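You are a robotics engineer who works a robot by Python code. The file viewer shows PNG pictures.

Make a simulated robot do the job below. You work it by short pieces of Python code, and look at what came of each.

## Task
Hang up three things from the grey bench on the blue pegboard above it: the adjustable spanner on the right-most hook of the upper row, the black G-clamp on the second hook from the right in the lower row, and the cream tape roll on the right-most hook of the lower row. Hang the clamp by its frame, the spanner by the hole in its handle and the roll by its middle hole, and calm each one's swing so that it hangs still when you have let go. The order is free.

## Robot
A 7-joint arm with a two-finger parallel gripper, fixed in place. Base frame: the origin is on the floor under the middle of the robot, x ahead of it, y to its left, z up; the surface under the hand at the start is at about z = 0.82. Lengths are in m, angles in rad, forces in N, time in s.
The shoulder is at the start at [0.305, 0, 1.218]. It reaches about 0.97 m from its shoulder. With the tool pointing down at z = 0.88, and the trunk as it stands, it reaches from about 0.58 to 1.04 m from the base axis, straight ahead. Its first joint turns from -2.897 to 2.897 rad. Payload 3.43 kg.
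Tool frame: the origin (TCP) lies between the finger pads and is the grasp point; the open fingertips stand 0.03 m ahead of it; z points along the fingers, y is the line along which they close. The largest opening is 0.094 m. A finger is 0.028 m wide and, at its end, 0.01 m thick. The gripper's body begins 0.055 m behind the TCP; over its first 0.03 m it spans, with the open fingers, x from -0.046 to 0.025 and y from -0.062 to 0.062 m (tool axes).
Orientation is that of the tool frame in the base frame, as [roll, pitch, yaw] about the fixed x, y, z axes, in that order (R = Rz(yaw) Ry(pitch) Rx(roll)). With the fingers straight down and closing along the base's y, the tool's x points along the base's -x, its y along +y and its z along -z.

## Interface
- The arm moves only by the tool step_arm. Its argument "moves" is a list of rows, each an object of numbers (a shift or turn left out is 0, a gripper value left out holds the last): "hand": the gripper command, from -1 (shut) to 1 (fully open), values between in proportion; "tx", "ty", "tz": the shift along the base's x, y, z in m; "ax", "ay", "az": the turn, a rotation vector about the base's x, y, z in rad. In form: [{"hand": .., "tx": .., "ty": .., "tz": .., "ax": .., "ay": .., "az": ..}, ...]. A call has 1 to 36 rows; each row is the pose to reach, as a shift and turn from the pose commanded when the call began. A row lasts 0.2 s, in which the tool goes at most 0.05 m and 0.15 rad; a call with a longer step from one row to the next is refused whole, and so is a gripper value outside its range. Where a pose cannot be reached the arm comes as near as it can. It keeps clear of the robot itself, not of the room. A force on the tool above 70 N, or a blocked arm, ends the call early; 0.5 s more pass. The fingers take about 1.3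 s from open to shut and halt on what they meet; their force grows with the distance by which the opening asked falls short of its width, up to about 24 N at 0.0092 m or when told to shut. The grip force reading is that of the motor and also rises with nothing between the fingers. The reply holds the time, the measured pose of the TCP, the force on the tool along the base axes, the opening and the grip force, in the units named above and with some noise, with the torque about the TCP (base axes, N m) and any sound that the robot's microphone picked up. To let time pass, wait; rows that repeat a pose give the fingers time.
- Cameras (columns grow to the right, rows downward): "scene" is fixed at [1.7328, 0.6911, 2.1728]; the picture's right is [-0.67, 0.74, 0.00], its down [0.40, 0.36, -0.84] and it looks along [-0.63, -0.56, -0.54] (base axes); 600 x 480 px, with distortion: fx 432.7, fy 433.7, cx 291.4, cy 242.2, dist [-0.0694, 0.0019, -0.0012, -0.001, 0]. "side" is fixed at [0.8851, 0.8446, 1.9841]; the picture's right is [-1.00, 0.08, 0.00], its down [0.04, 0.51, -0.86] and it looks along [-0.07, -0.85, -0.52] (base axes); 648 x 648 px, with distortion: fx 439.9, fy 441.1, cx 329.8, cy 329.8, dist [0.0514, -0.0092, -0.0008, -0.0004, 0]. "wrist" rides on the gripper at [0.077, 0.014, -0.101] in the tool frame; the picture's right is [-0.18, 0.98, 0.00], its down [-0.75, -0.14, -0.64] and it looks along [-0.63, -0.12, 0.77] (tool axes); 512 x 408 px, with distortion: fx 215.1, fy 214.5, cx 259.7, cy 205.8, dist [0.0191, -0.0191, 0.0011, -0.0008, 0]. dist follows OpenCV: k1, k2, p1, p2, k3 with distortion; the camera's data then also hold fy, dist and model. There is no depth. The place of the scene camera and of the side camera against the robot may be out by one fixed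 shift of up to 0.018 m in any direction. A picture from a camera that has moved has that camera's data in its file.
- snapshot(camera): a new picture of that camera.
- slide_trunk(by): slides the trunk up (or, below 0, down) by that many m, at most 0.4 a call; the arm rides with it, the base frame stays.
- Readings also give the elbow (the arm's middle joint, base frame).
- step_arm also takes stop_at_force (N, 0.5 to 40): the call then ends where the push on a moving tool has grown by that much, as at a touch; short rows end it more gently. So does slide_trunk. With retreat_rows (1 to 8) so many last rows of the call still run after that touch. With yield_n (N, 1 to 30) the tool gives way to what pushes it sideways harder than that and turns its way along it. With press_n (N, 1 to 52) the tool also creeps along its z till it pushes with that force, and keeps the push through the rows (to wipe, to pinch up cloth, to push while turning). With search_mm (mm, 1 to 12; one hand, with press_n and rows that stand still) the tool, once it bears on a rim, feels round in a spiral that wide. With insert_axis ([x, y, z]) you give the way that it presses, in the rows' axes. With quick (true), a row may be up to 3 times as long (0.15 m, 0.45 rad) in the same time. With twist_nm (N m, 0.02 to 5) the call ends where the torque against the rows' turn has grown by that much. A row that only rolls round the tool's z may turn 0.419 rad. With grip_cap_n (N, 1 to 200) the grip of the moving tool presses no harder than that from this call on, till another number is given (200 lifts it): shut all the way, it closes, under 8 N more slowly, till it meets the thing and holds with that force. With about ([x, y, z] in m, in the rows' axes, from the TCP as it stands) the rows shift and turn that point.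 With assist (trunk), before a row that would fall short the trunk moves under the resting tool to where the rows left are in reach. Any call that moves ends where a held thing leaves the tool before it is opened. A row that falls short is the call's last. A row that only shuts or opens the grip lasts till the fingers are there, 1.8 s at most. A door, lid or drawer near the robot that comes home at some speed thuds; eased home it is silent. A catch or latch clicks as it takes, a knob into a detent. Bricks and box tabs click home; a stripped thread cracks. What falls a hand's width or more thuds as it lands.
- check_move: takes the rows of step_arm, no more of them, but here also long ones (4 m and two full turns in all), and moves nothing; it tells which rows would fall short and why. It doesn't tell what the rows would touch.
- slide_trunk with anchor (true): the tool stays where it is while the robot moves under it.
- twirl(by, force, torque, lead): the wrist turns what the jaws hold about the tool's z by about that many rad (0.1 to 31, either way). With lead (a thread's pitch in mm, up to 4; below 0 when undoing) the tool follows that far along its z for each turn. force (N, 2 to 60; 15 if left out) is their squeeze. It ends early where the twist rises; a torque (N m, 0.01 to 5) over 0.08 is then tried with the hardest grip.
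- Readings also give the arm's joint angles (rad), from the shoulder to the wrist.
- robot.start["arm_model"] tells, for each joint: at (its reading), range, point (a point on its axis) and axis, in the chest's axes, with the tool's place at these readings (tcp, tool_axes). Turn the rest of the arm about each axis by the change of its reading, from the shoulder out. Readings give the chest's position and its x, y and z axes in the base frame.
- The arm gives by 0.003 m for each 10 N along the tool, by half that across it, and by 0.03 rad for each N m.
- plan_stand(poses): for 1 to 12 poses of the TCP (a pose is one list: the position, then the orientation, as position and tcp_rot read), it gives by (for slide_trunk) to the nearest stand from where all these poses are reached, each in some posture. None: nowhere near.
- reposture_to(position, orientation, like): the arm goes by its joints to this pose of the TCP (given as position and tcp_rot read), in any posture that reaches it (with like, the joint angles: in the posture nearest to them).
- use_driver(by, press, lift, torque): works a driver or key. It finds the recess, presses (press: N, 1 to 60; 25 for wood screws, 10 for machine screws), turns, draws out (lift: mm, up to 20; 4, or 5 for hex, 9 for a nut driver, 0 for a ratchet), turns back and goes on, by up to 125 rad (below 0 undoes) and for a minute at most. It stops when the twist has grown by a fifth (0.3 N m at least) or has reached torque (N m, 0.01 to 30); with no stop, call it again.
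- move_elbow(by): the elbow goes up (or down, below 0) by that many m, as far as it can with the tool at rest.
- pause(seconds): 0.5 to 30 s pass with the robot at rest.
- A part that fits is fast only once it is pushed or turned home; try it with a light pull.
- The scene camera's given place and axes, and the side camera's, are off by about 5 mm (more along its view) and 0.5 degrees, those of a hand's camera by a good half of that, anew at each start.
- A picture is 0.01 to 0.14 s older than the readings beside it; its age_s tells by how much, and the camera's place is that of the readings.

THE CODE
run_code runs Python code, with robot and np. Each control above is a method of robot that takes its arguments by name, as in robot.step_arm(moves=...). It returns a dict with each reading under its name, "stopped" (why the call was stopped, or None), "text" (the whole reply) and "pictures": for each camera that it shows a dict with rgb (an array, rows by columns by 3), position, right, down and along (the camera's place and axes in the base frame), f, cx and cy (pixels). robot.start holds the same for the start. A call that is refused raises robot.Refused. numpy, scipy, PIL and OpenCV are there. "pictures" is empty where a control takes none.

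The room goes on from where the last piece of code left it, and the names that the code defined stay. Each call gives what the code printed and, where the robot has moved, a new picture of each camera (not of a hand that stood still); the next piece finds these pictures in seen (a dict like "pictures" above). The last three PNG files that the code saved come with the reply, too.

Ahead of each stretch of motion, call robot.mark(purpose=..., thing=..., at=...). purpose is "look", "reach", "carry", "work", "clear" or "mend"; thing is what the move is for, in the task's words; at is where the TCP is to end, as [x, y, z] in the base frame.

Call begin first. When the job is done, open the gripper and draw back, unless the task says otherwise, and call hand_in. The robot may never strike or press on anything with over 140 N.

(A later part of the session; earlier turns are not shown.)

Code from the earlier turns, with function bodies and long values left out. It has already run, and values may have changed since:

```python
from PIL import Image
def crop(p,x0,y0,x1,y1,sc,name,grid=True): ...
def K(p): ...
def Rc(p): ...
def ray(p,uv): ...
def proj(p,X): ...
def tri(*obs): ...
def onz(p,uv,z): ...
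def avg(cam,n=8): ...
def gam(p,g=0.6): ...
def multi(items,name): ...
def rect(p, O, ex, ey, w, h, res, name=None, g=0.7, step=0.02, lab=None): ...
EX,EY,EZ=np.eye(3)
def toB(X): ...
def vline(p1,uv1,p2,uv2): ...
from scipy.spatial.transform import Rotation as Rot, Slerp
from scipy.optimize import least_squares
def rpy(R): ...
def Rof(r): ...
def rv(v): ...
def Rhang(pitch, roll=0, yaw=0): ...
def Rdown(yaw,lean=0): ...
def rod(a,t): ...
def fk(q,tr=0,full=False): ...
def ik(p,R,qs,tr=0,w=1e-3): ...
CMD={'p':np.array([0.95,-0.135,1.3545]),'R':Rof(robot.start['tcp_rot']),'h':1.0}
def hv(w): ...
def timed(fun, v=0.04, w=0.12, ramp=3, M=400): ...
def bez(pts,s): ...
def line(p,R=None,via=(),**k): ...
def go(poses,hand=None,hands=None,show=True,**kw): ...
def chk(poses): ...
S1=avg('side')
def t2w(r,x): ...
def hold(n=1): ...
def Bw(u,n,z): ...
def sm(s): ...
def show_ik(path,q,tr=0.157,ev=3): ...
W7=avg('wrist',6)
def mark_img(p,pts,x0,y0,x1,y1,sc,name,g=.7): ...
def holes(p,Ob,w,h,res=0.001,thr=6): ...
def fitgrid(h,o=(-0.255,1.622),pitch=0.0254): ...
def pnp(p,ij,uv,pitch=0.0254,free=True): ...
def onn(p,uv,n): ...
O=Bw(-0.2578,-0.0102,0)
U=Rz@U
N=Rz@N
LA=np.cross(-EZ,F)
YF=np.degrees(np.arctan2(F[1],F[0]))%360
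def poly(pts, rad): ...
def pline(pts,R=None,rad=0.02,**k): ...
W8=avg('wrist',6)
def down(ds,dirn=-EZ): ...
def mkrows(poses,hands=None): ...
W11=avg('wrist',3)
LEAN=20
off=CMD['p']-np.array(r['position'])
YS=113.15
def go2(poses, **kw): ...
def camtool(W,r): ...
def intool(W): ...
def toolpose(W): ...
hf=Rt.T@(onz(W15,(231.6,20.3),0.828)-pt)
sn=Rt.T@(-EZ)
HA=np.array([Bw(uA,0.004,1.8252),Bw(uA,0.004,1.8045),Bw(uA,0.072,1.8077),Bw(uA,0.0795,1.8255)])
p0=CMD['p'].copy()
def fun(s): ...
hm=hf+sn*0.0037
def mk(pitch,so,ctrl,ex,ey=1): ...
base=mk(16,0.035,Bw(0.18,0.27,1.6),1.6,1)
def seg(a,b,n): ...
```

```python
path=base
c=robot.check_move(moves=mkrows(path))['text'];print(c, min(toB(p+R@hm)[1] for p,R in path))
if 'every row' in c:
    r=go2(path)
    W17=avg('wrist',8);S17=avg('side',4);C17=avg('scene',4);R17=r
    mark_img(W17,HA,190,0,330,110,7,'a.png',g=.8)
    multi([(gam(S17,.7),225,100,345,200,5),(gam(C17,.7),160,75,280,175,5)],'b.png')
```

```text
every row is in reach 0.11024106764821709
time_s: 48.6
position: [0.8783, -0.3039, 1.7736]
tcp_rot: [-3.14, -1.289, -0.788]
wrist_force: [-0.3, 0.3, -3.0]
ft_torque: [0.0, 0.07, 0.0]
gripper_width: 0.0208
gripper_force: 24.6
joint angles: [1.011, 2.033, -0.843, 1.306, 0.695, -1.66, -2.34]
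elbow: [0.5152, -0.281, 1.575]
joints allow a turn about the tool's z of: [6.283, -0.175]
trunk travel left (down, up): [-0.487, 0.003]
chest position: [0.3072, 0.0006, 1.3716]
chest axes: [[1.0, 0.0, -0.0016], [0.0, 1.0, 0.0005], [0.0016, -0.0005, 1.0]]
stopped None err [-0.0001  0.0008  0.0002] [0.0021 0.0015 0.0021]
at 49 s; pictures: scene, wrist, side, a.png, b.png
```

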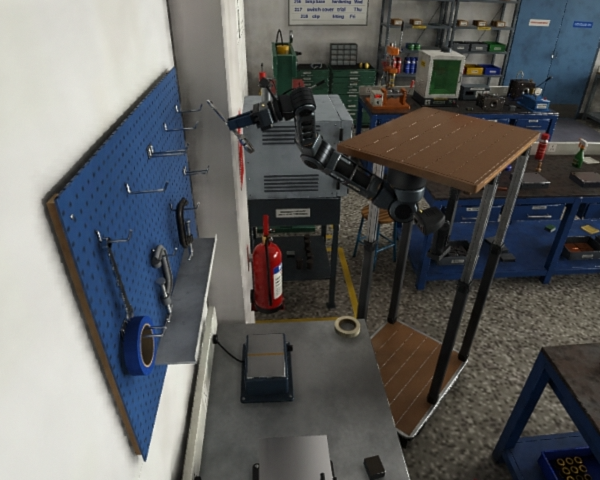

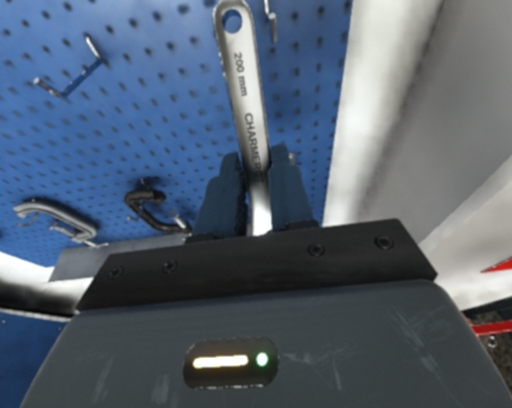

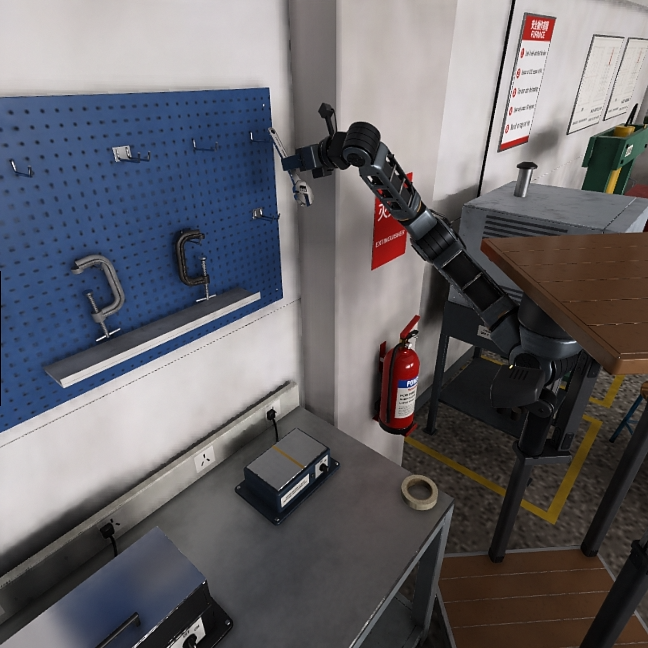

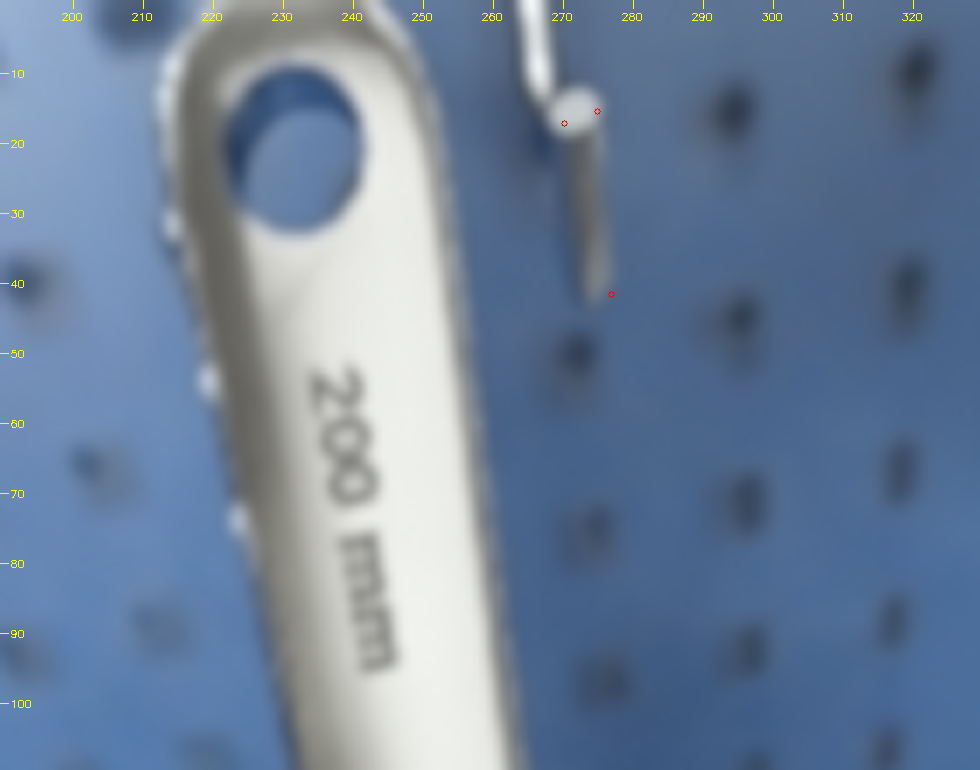

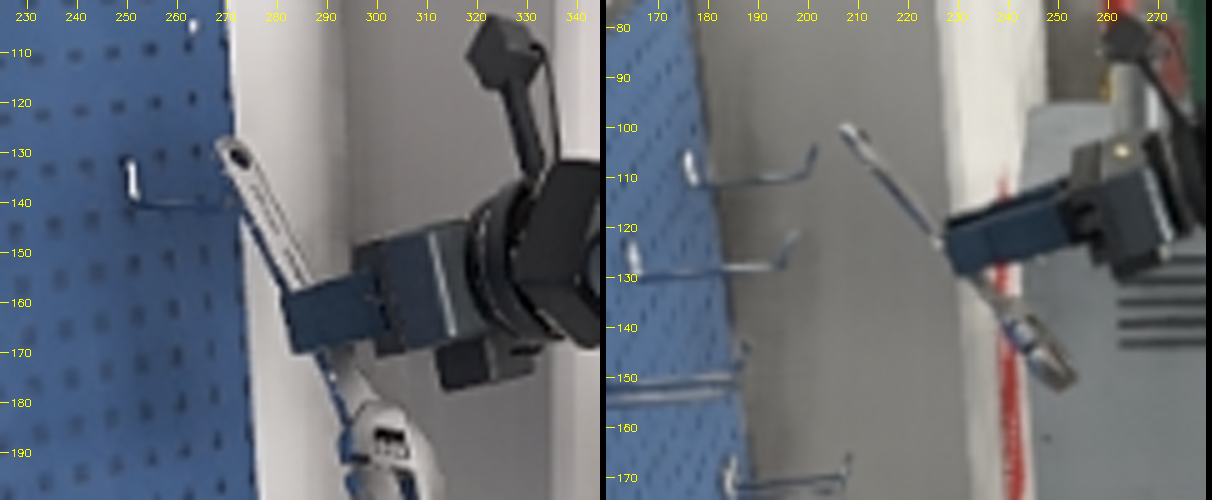

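```python
def reloc(p,w=(-0.3,0.33),h=(1.44,1.91),thr=4,maxr=None,show=None):
    q=dict(p)
    for it in range(2):
        hh,uv=holes(q,O,w,h,thr=thr)
        ij=np.round((hh-[0,1.622])/0.0254);e=np.linalg.norm(hh-[0,1.622]-ij*0.0254,axis=1)
        H_,W_=p['rgb'].shape[:2]
        k=(e<(0.008 if it==0 else 0.0035))&(uv[:,0]>6)&(uv[:,1]>6)&(uv[:,0]<W_-6)&(uv[:,1]<H_-6)
        X=O+ij[k,:1]*0.0254*U+(1.622+ij[k,1:]*0.0254)*EZ
        def cam(x):
            c=dict(p);c['position']=p['position']+x[:3];c['right'],c['down'],c['along']=Rc(p)@rv(x[3:]).T;return c
        s=least_squares(lambda x:np.r_[(proj(cam(x),X)-uv[k]).ravel(),x[:3]/0.02,x[3:]/0.02],np.zeros(6),loss='soft_l1',f_scale=0.5)
        q=cam(s.x)
    print('reloc',k.sum(),'shift(u,n,z)mm',1000*np.array([U,N,EZ])@s.x[:3],'rot deg',np.degrees(np.array([U,N,EZ])@s.x[3:]),'rms',np.sqrt((s.fun**2).mean()))
    if show: mark_img(q,X,0,0,W_,H_*2//3,2.2,show)
    return q
W17r=reloc(W17,show='a.png');W8r=reloc(W8);W7r=reloc(W7);W11r=reloc(W11)
Sx=dict(S1);Sx['position']=S1['position']-0.002*U-0.008*N+0.001*EZ;Sr=reloc(Sx)
print('B tip',toB(tri((W8r,(307.8,50.2)),(Sr,(199.8,237.0)))[0]),tri((W8r,(307.8,50.2)),(Sr,(199.8,237.0)))[1])
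print('B bend',toB(tri((W8r,(306.8,104.5)),(Sr,(199.3,243.4)))[0]))
for nm,a_,b_ in[('tip',(271.6,15.4),(270.9,134.5)),('bend',(274.2,40.5),(269.6,141.2)),('root',(267,13.5),(251.6,140.0))]:
    X,e=tri((W17r,a_),(Sr,b_));print('A',nm,toB(X),e)
X,e=tri((W17r,(231.8,20.8)),(Sr,(272.6,132.0)));print('hole',toB(X),e)
pt,Rt=toolpose(W17r);print(toB(pt+Rt@hf))
multi([(gam(W17,.8),20,20,120,110,6),(gam(S17,.8),255,118,295,158,13)],'b.png')
```

```text
reloc 186 shift(u,n,z)mm [2.4824 2.5403 0.7034] rot deg [ 0.062   0.0555 -0.0485] rms 0.5140763456795461
reloc 50 shift(u,n,z)mm [-0.1962  0.3133  1.3675] rot deg [-0.0601  0.1295 -0.0781] rms 0.7322121357496555
reloc 105 shift(u,n,z)mm [1.6475 0.1298 0.8477] rot deg [-0.1444 -0.0571  0.2387] rms 0.5121007642067626
reloc 85 shift(u,n,z)mm [ 1.1136  0.0952 -0.1552] rot deg [ 0.2528 -0.0817  0.1864] rms 0.6320232842241876
reloc 391 shift(u,n,z)mm [0.5394 0.3292 0.6362] rot deg [-0.0089 -0.0367  0.035 ] rms 0.23052183255490727
B tip [0.0008 0.0812 1.6239] [8.328368139281882e-05, 8.32836813930398e-05]
B bend [0.     0.0758 1.607 ]
A tip [0.2546 0.0822 1.8265] [0.0003689369612650456, 0.0003689369612649721]
A bend [0.2548 0.0754 1.8099] [5.651654182584011e-05, 5.6516541825838386e-05]
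A root [0.2544 0.0053 1.8072] [0.0011606258940525713, 0.0011606258940519859]
hole [0.2308 0.1148 1.8371] [0.00032742488838191874, 0.00032742488838205904]
[0.2307 0.1153 1.8378]
at 49 s; pictures: a.png, b.png
```

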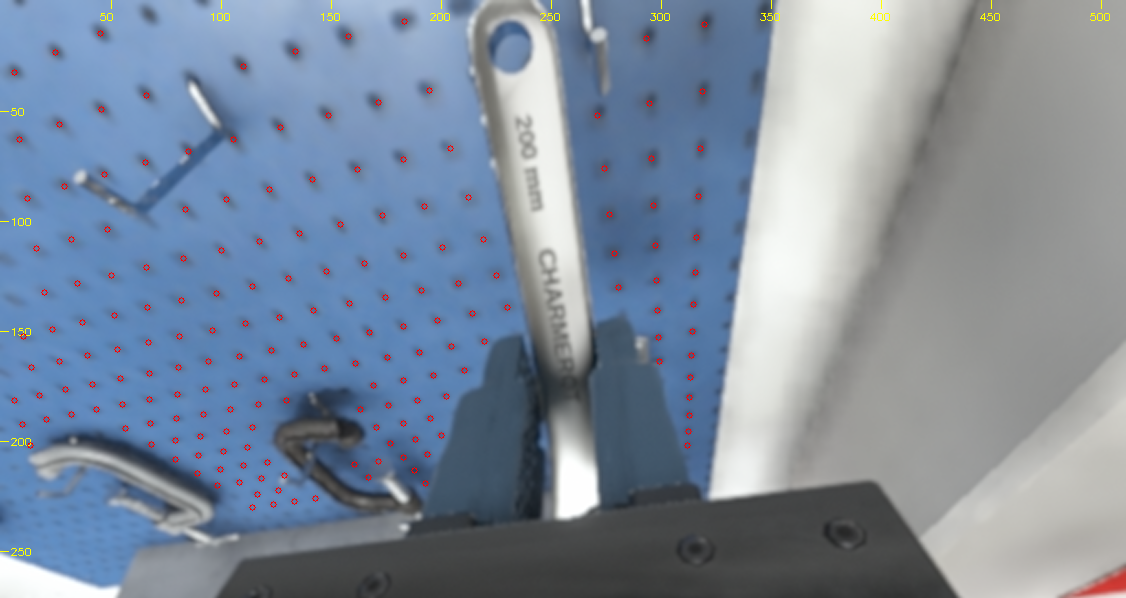

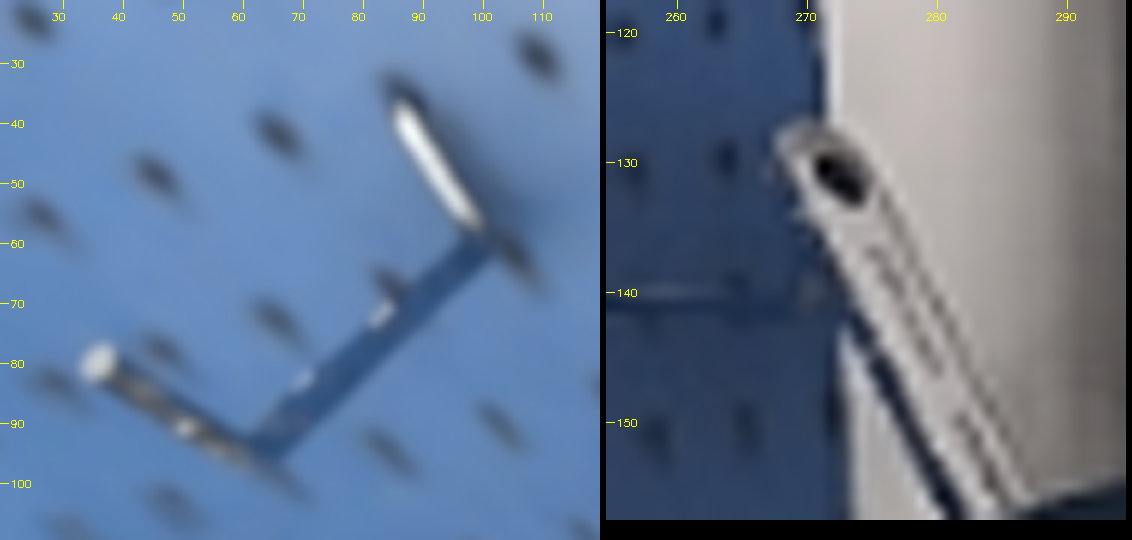

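```python
def onu(p,uv,u):
    o,d=ray(p,uv);return toB(o+d*(u-(o-O)@U)/(d@U))
for uv in[(85.5,34),(100,59.5),(62.5,95.3),(36.2,80)]: print('D',onu(W17r,uv,0.0762))
for uv in[(194.3,148.2),(215.6,149.8),(216.2,142)]: print('Ds',onu(Sr,uv,0.0762))
for uv in[(250.6,131.8),(251.6,140.0),(260,140.7),(269.6,141.2),(270.9,134.5)]: print('As',onu(Sr,uv,0.254))
for uv in[(182.3,238.2),(199.3,243.4),(199.8,237.0)]: print('Bs',onu(Sr,uv,0.0))
ims=[rect(W17r,O+U*0.0762,N,EZ,(-0.01,0.11),(1.79,1.84),0.00012,step=0.01,g=.9),rect(Sr,O+U*0.254,N,EZ,(-0.01,0.11),(1.79,1.84),0.00012,step=0.01,g=.7)]
Image.fromarray(np.vstack(ims)).save('a.png')
```

```text
D [0.0762 0.0008 1.8272]
D [0.0762 0.0056 1.8052]
D [0.0762 0.0831 1.8094]
D [0.0762 0.0926 1.8275]
Ds [0.0762 0.003  1.8057]
Ds [0.0762 0.0863 1.8113]
Ds [0.0762 0.0924 1.8283]
As [0.254  0.0052 1.8258]
As [0.254  0.0062 1.8062]
As [0.254  0.0395 1.8077]
As [0.254  0.0764 1.81  ]
As [0.254  0.083  1.8262]
Bs [0.     0.0035 1.6031]
Bs [0.     0.0758 1.6067]
Bs [0.     0.0825 1.6244]
at 49 s; pictures: a.png
```

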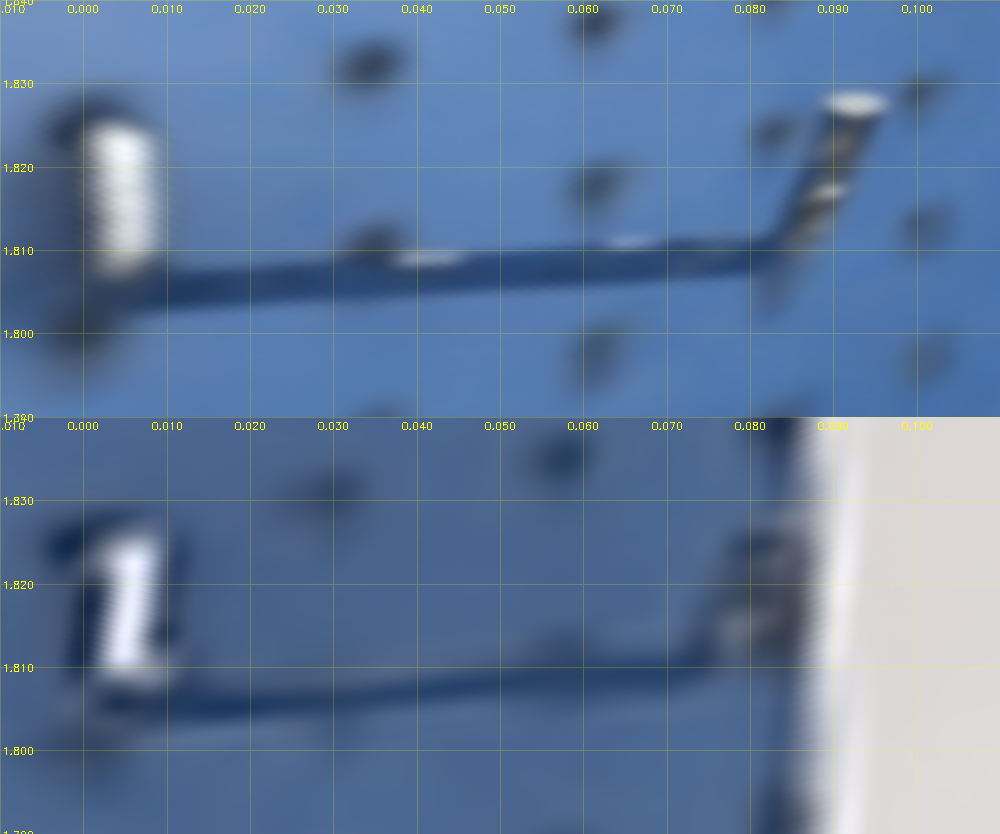

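```python
uA=0.2544
HA=np.array([Bw(uA,0.004,1.8252),Bw(uA,0.004,1.805),Bw(uA,0.0742,1.809),Bw(uA,0.0822,1.8267)])
print(proj(W17r,HA))
def getcorr(Wr):
    pt,Rt=toolpose(Wr);h=pt+Rt@hm;print('hole now',toB(h),'tilt',np.degrees(np.arcsin(-(Rt@sn)[2])));return CMD['p']+CMD['R']@hm-h
corr=getcorr(W17r);print(corr)
def hpath(pts,Rs,rad=0.003,**k):
    # hole follows the polyline pts, orientation interpolated along Rs (one for each point)
    P=[CMD['p']+CMD['R']@hm]+[p+corr for p in pts];RR=[CMD['R'].copy()]+list(Rs)
    L=np.r_[0,np.cumsum([np.linalg.norm(b-a) for a,b in zip(P[:-1],P[1:])])];L/=L[-1]
    f=poly(P,rad);sl=Slerp(L,Rot.from_matrix(RR))
    def fun(s):
        R=sl(min(max(s,0),1)).as_matrix();return f(s)-R@hm,R
    return timed(fun,**k)
Rp=Rhang(30)
path=hpath([HA[3]-Rp[:,2]*0.011],[Rp],v=0.008,w=0.035,ramp=2)
c=robot.check_move(moves=mkrows(path))['text'];print(len(path),c)
if 'every row' in c:
    r=go2(path)
    W18=avg('wrist',8);S18=avg('side',4);C18=avg('scene',4);R18=r;W18r=reloc(W18);corr=getcorr(W18r);print(corr)
    mark_img(W18r,HA,195,0,285,70,10,'a.png',g=.8)
    multi([(gam(S18,.7),240,110,300,170,10),(gam(C18,.7),170,80,230,140,10)],'b.png')
```

```text
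[[264.1264 -10.5073]
 [267.5294  17.4846]
 [273.635   41.4843]
 [271.414   15.7211]]
hole now [0.2308 0.1123 1.8356] tilt 36.301390894507556
[ 0.0009 -0.0021 -0.0008]
9 every row is in reach
time_s: 51.3
position: [0.8661, -0.3267, 1.7925]
tcp_rot: [-3.137, -1.046, -0.798]
wrist_force: [-0.2, 0.3, -1.9]
ft_torque: [0.02, 0.0, -0.02]
gripper_width: 0.0208
gripper_force: 24.2
joint angles: [0.817, 2.058, -0.611, 0.976, 0.55, -1.841, -2.628]
elbow: [0.5547, -0.2343, 1.5901]
joints allow a turn about the tool's z of: [6.283, 0.0]
trunk travel left (down, up): [-0.487, 0.003]
chest position: [0.3072, 0.0006, 1.372]
chest axes: [[1.0, -0.0001, -0.0016], [0.0001, 1.0, 0.0005], [0.0016, -0.0005, 1.0]]
stopped None err [-0.0012  0.0004  0.0014] [ 0.0025 -0.0008 -0.0054]
reloc 167 shift(u,n,z)mm [0.1665 2.5334 2.9978] rot deg [-0.2311  0.0738 -0.0642] rms 0.445729360476223
hole now [0.2552 0.0934 1.8341] tilt 50.36794577564042
[ 0.0027 -0.0026 -0.0027]
at 51 s; pictures: scene, wrist, side, a.png, b.png
```

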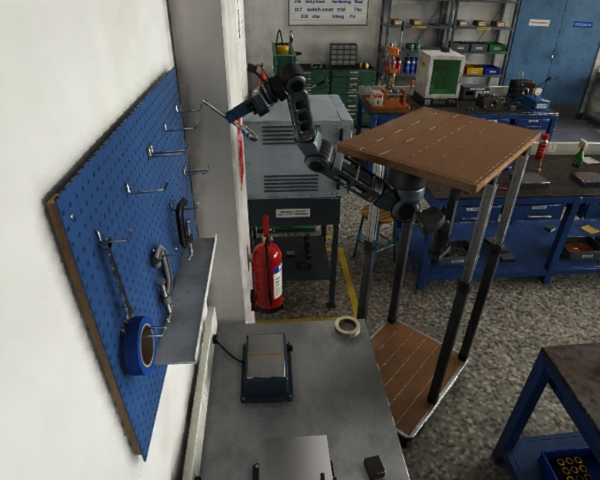

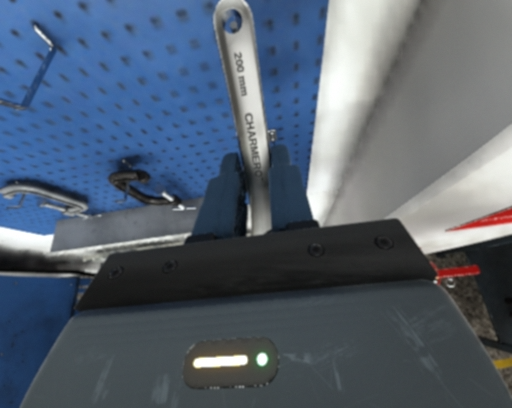

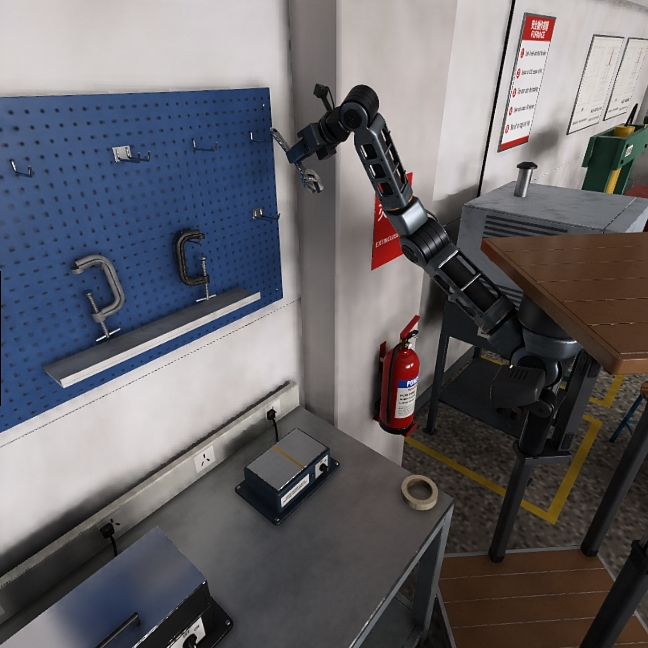

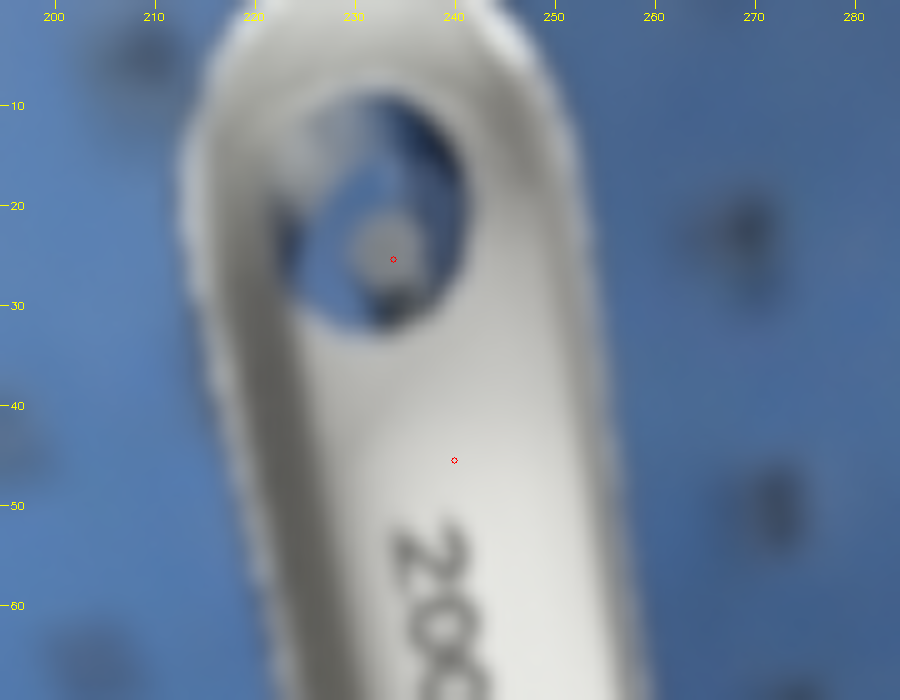

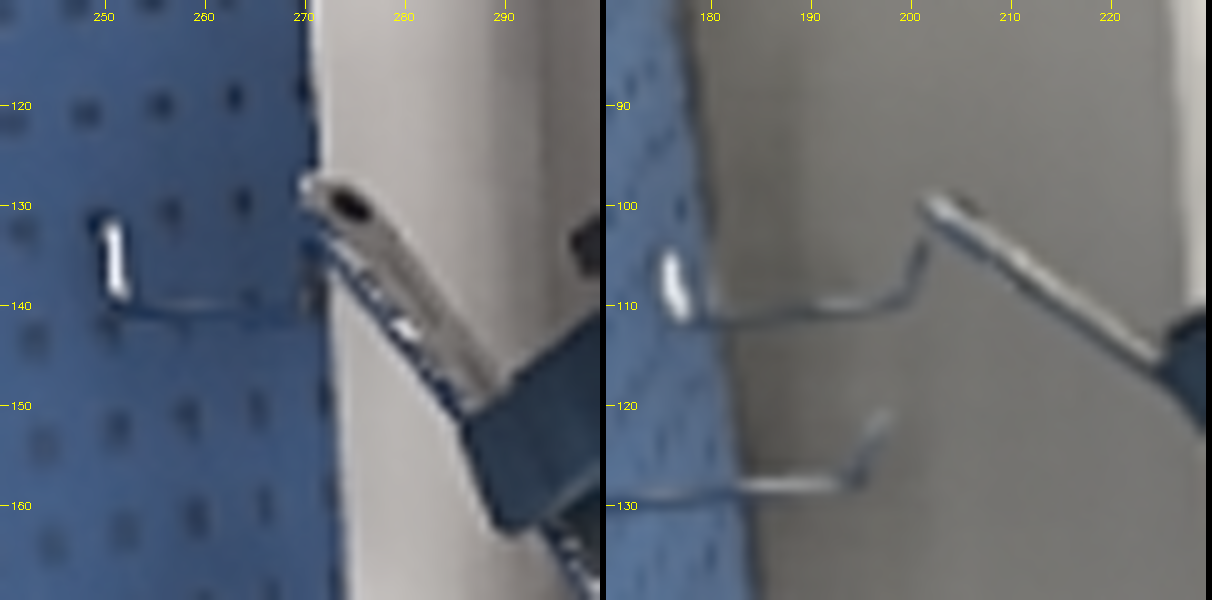

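```python
ax_=(HA[3]-HA[2])/np.linalg.norm(HA[3]-HA[2])
path=hpath([HA[3]-Rp@sn*0.006,HA[3],HA[3]-ax_*0.011],[Rp]*3,v=0.003,w=0.035,ramp=1)
c=robot.check_move(moves=mkrows(path))['text'];print(len(path),c)
def look(tag=''):
    global Wl,Wlr,Sl,Cl,corr
    Wl=avg('wrist',8);Sl=avg('side',4);Cl=avg('scene',4);Wlr=reloc(Wl);corr=getcorr(Wlr);print('corr',corr)
    mark_img(Wlr,HA,195,0,285,70,10,'a.png',g=.8)
    multi([(gam(Sl,.7),235,110,315,235,6),(gam(Cl,.7),165,80,245,205,6)],'b.png')
if 'every row' in c:
    r=go2(path,stop_at_force=3);look()
```

```text
10 every row is in reach
time_s: 53.7
position: [0.8767, -0.3362, 1.7743]
tcp_rot: [-3.136, -1.046, -0.797]
wrist_force: [0.0, 0.1, -2.0]
ft_torque: [0.01, -0.01, 0.02]
gripper_width: 0.0208
gripper_force: 23.7
joint angles: [0.822, 2.021, -0.618, 0.993, 0.541, -1.817, -2.621]
elbow: [0.5575, -0.2399, 1.5783]
joints allow a turn about the tool's z of: [6.283, -0.349]
trunk travel left (down, up): [-0.487, 0.003]
chest position: [0.3073, 0.0006, 1.372]
chest axes: [[1.0, 0.0, -0.0016], [0.0, 1.0, 0.0005], [0.0016, -0.0005, 1.0]]
stopped None err [-0.0023  0.0015  0.0006] [ 0.0028 -0.0012 -0.0036]
reloc 158 shift(u,n,z)mm [-0.0216  0.7469  2.3211] rot deg [-0.2725  0.0203 -0.1825] rms 0.4724446889188815
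hole now [0.2545 0.0777 1.8169] tilt 50.35824294127104
corr [ 0.0028 -0.0026 -0.0029]
at 54 s; pictures: scene, wrist, side, a.png, b.png
```

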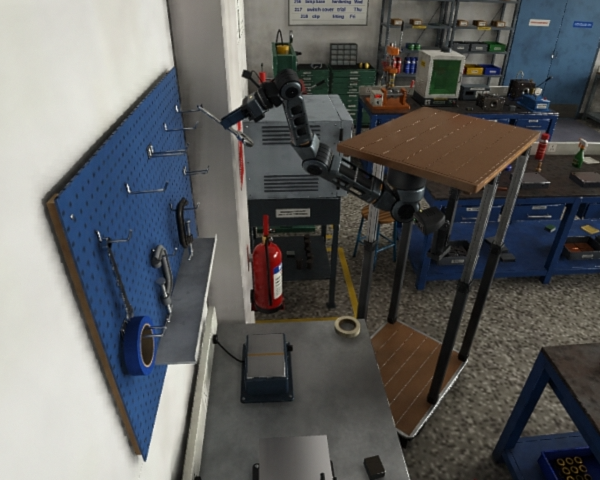

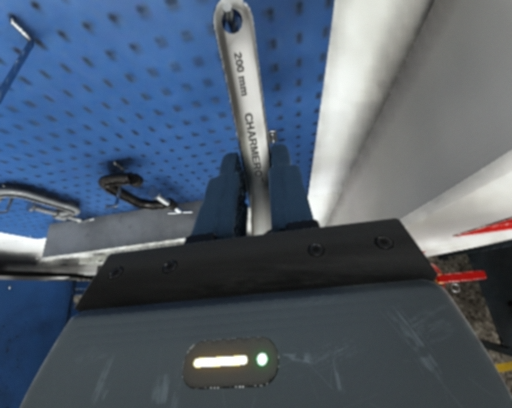

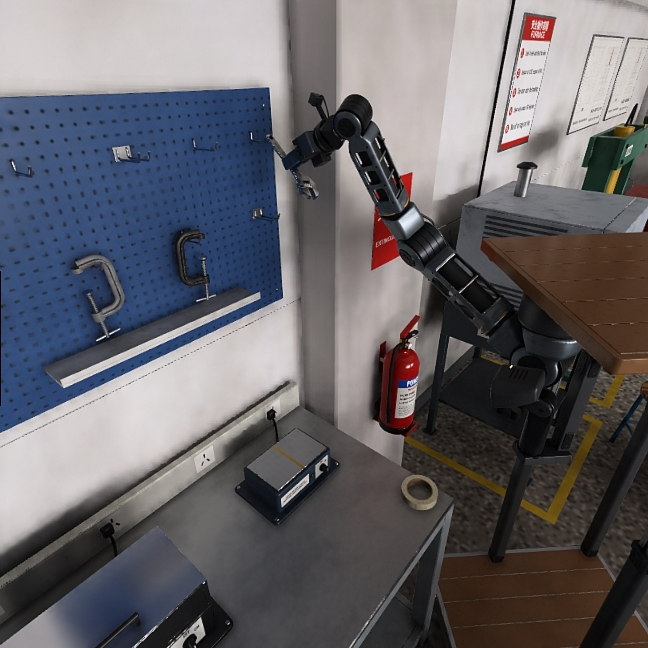

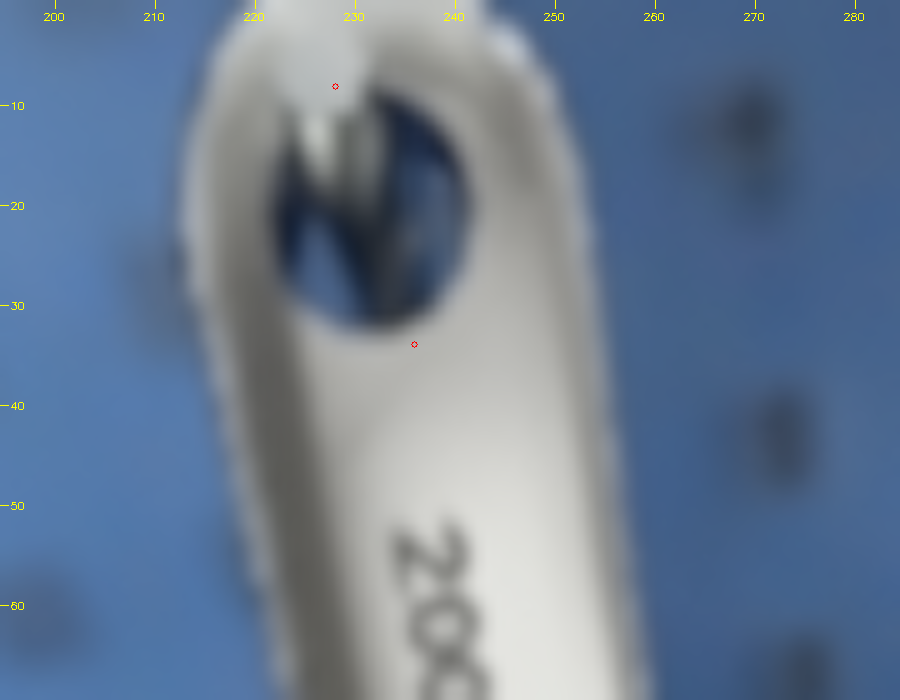

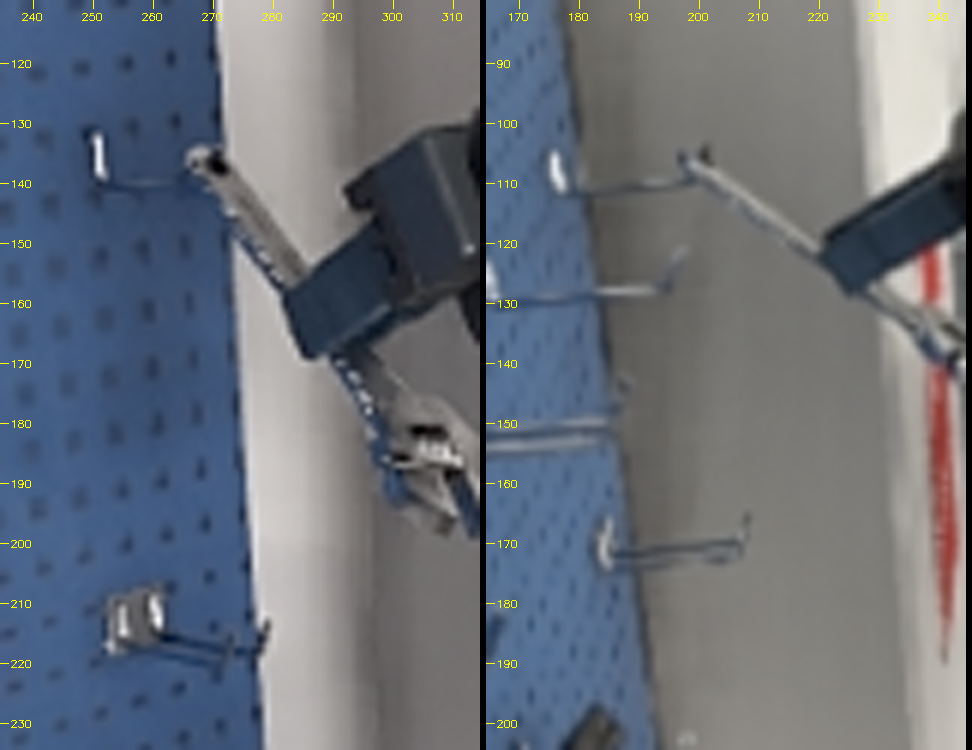

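```python
wp=[(0.0750,1.8126,46),(0.0730,1.8105,36),(0.0703,1.8096,25),(0.062,1.8092,18)]
path=hpath([Bw(uA,n,z) for n,z,t in wp],[Rhang(t-20) for n,z,t in wp],rad=0.001,v=0.006,w=0.05,ramp=1)
c=robot.check_move(moves=mkrows(path))['text'];print(len(path),c)
if 'every row' in c:
    r=go2(path,stop_at_force=2.5);look()
```

```text
14 every row is in reach
time_s: 57.2
position: [0.9126, -0.3734, 1.7227]
tcp_rot: [0.023, -1.539, 2.327]
wrist_force: [-0.1, -0.2, -2.9]
ft_torque: [0.07, 0.05, -0.02]
gripper_width: 0.0208
gripper_force: 23.8
joint angles: [0.986, 1.695, -0.731, 1.454, 0.209, -1.393, -2.426]
elbow: [0.5442, -0.3175, 1.451]
joints allow a turn about the tool's z of: [6.283, -0.873]
trunk travel left (down, up): [-0.487, 0.003]
chest position: [0.3073, 0.0004, 1.372]
chest axes: [[1.0, 0.0, -0.0017], [0.0, 1.0, 0.0007], [0.0017, -0.0007, 1.0]]
stopped None err [-0.0025  0.0005 -0.0005] [ 0.0017  0.0027 -0.003 ]
reloc 114 shift(u,n,z)mm [ 1.5847 -1.2058 -0.5395] rot deg [0.2393 0.0638 0.1625] rms 0.5451089173257024
hole now [0.2545 0.0586 1.8071] tilt 18.146492408994888
corr [ 0.0004 -0.0002 -0.0008]
at 57 s; pictures: scene, wrist, side, a.png, b.png
```

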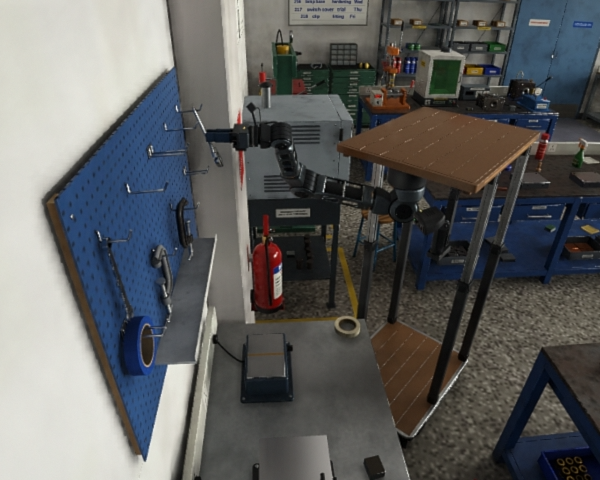

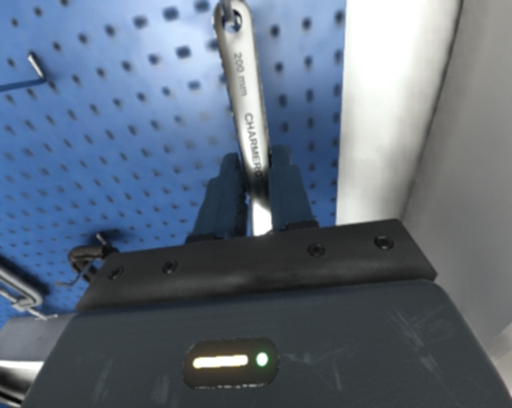

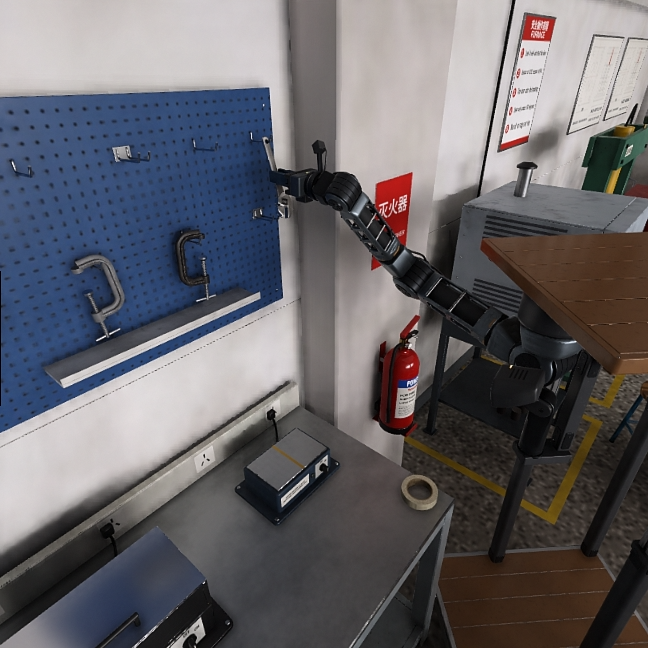

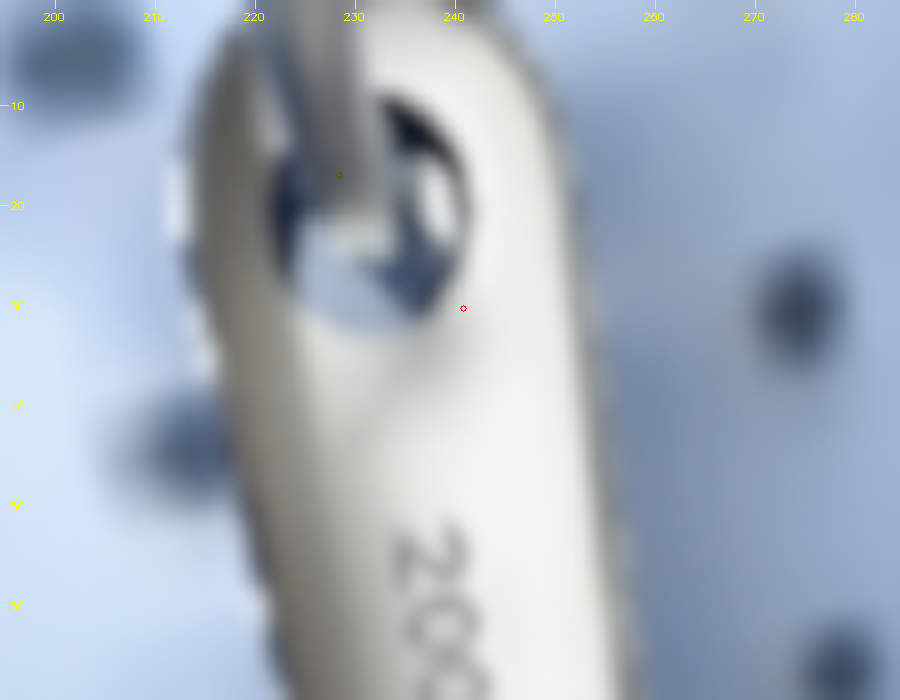

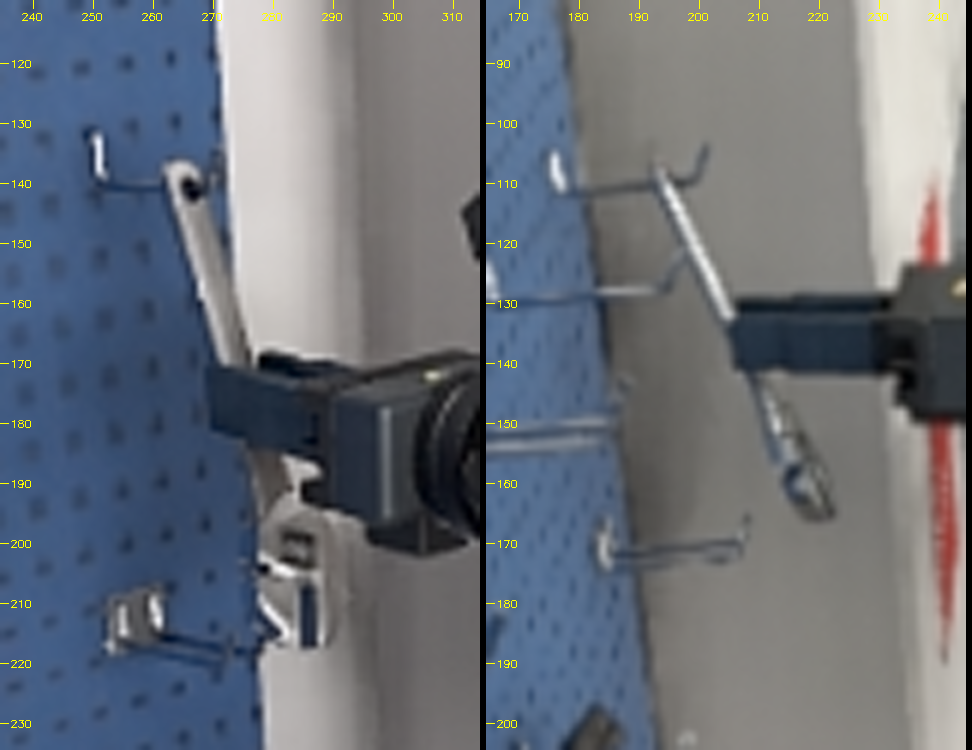

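```python
def hpath2(wps,**k):
    # wps: (n,z,tilt,roll), first one is the present; rounded in a scaled space
    sc=np.array([1,1,0.002,0.002]);f=polyN(np.array(wps)*sc,0.012)
    h0=CMD['p']+CMD['R']@hm;d0=h0-(Bw(uA,wps[0][0],wps[0][1])+corr)
    def fun(s):
        n,z,t,ro=f(s)/sc;R=Rhang(t-20,ro);return Bw(uA,n,z)+corr+d0*max(0,1-4*s)-R@hm,R
    return timed(fun,**k)
def polyN(pts,rad):
    out=[pts[0]]
    for a,b,c in zip(pts[:-2],pts[1:-1],pts[2:]):
        d1=min(rad,0.49*np.linalg.norm(a-b));d2=min(rad,0.49*np.linalg.norm(c-b))
        out+=[bez([b+(a-b)/np.linalg.norm(a-b)*d1,b,b+(c-b)/np.linalg.norm(c-b)*d2],t) for t in np.linspace(0,1,15)]
    out=np.array(out+[pts[-1]]);L=np.r_[0,np.cumsum(np.linalg.norm(np.diff(out,axis=0),axis=1))];L/=L[-1]
    return lambda s:np.array([np.interp(s,L,out[:,i]) for i in range(out.shape[1])])
path=hpath2([(0.0586,1.8071,18,0),(0.055,1.8079,15,14),(0.024,1.8066,0,15)],v=0.008,w=0.05,ramp=1)
sup=np.array([sn[2],0,-sn[0]])
for p,R in path: print(toB(p+R@hm-corr),toB(p+R@(hm-0.19*sup+[0,0.015,0])-corr))
c=robot.check_move(moves=mkrows(path))['text'];print(len(path),c)
if 'every row' in c:
    r=go2(path,stop_at_force=2.5);look()
```

```text
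[0.2545 0.0583 1.8072] [0.2653 0.1163 1.6259]
[0.2544 0.0576 1.8073] [0.2568 0.1138 1.6252]
[0.2544 0.0569 1.8075] [0.2483 0.1113 1.6249]
[0.2544 0.0561 1.8076] [0.2398 0.1086 1.625 ]
[0.2544 0.0544 1.8077] [0.2317 0.1034 1.625 ]
[0.2544 0.0509 1.8077] [0.2255 0.0941 1.6243]
[0.2544 0.0468 1.8076] [0.223  0.0834 1.6232]
[0.2544 0.0426 1.8074] [0.2223 0.0726 1.6219]
[0.2544 0.0385 1.8072] [0.2216 0.0618 1.6209]
[0.2544 0.0343 1.807 ] [0.221  0.051  1.6201]
[0.2544 0.0302 1.8069] [0.2204 0.0403 1.6196]
[0.2544 0.0261 1.8067] [0.2199 0.0295 1.6193]
[0.2544 0.024  1.8066] [0.2197 0.0242 1.6192]
13 every row is in reach
time_s: 61.5
position: [0.9748, -0.4013, 1.7137]
tcp_rot: [-0.666, -1.143, 2.976]
wrist_force: [0.1, 0.4, -2.4]
ft_torque: [0.02, 0.05, 0.02]
gripper_width: 0.0208
gripper_force: 24.0
joint angles: [0.876, 1.597, -0.775, 1.264, -0.25, -1.054, -1.99]
elbow: [0.5838, -0.2904, 1.4103]
joints allow a turn about the tool's z of: [6.283, -1.571]
trunk travel left (down, up): [-0.487, 0.003]
chest position: [0.3073, 0.0004, 1.372]
chest axes: [[1.0, 0.0, -0.0017], [0.0, 1.0, 0.0006], [0.0017, -0.0006, 1.0]]
stopped None err [-0.0026 -0.0003  0.0012] [0.0015 0.0051 0.0036]
reloc 79 shift(u,n,z)mm [ 0.4635 -1.9709 -0.6734] rot deg [0.347  0.0821 0.1104] rms 0.6420059782528489
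hole now [0.2539 0.0224 1.8081] tilt -0.04353021532731306
corr [-0.001   0.0007 -0.0022]
at 62 s; pictures: scene, wrist, side, a.png, b.png
```

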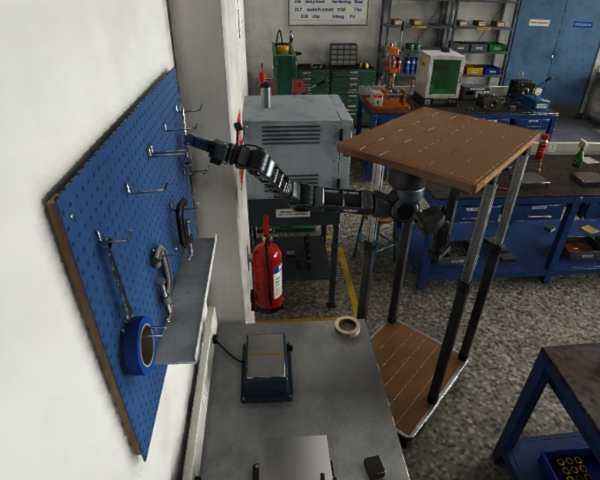

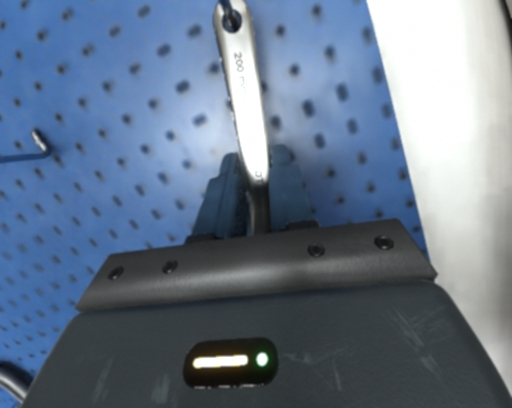

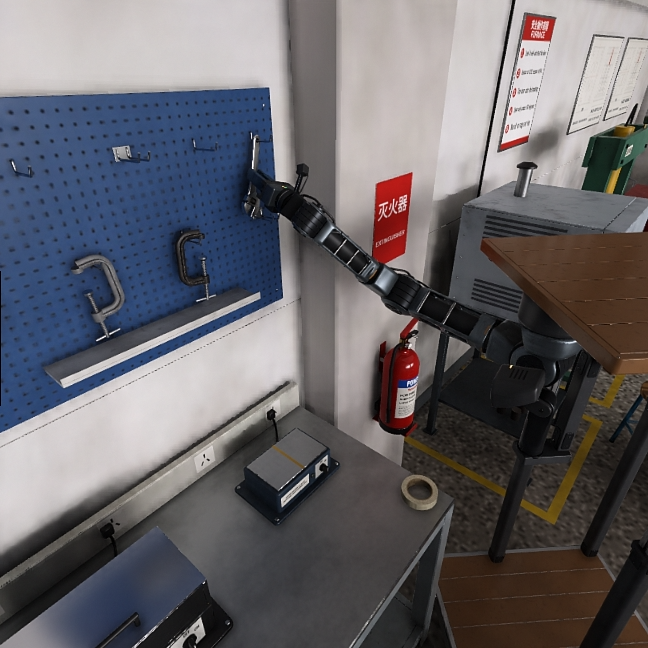

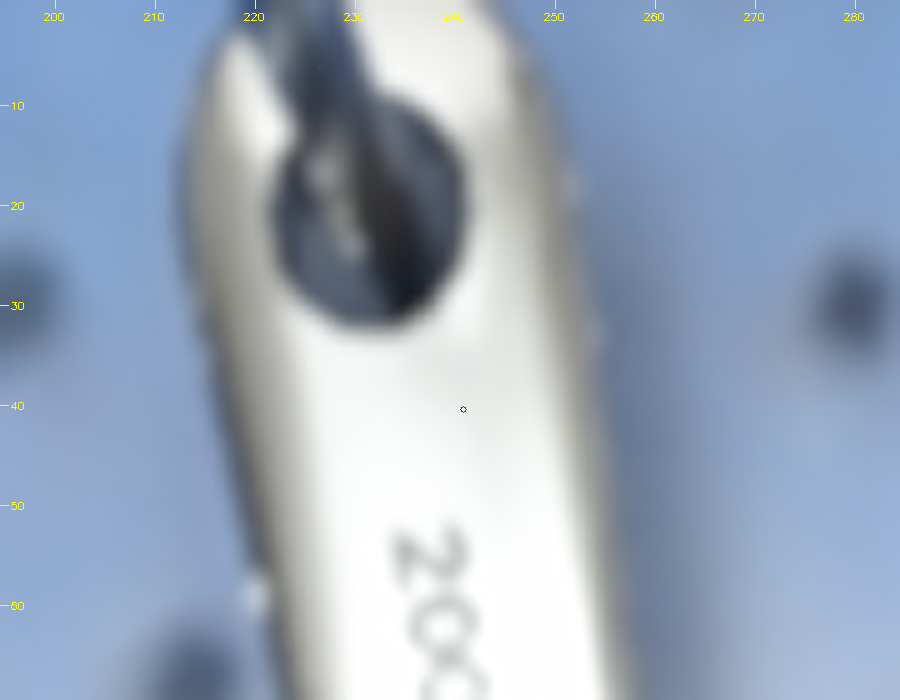

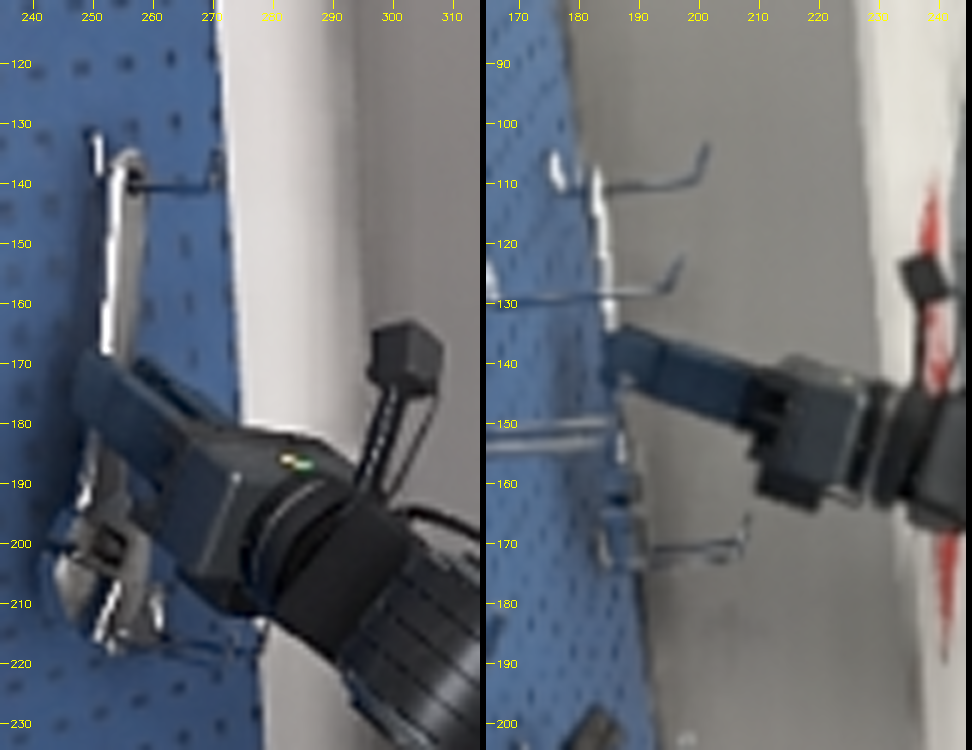

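```python
path=hpath2([(0.0224,1.8081,0,15),(0.0215,1.8076,-0.4,7),(0.0205,1.8073,-0.8,-0.3)],v=0.008,w=0.04,ramp=2)
c=robot.check_move(moves=mkrows(path))['text'];print(len(path),c)
if 'every row' in c:
    r=go2(path,stop_at_force=2.2);look()
```

```text
9 every row is in reach
time_s: 64.0
position: [0.9598, -0.4207, 1.71]
tcp_rot: [0.016, -1.207, 2.341]
wrist_force: [0.2, 0.0, -2.2]
ft_torque: [0.06, 0.01, -0.04]
gripper_width: 0.0208
gripper_force: 24.2
joint angles: [1.005, 1.607, -0.853, 1.33, -0.133, -0.956, -2.192]
elbow: [0.5462, -0.3249, 1.4147]
joints allow a turn about the tool's z of: [6.283, -1.396]
trunk travel left (down, up): [-0.487, 0.003]
chest position: [0.3073, 0.0003, 1.372]
chest axes: [[1.0, 0.0, -0.0017], [0.0, 1.0, 0.0007], [0.0017, -0.0007, 1.0]]
stopped None err [-0.0014  0.0008  0.002 ] [-0.0008 -0.0002  0.003 ]
reloc 64 shift(u,n,z)mm [ 2.5356 -3.1635 -0.3381] rot deg [0.0944 0.0011 0.3043] rms 0.7263731232763254
hole now [0.255  0.0204 1.8074] tilt -0.8299973333983537
corr [-0.0007  0.0012 -0.0024]
at 64 s; pictures: scene, wrist, side, a.png, b.png
```

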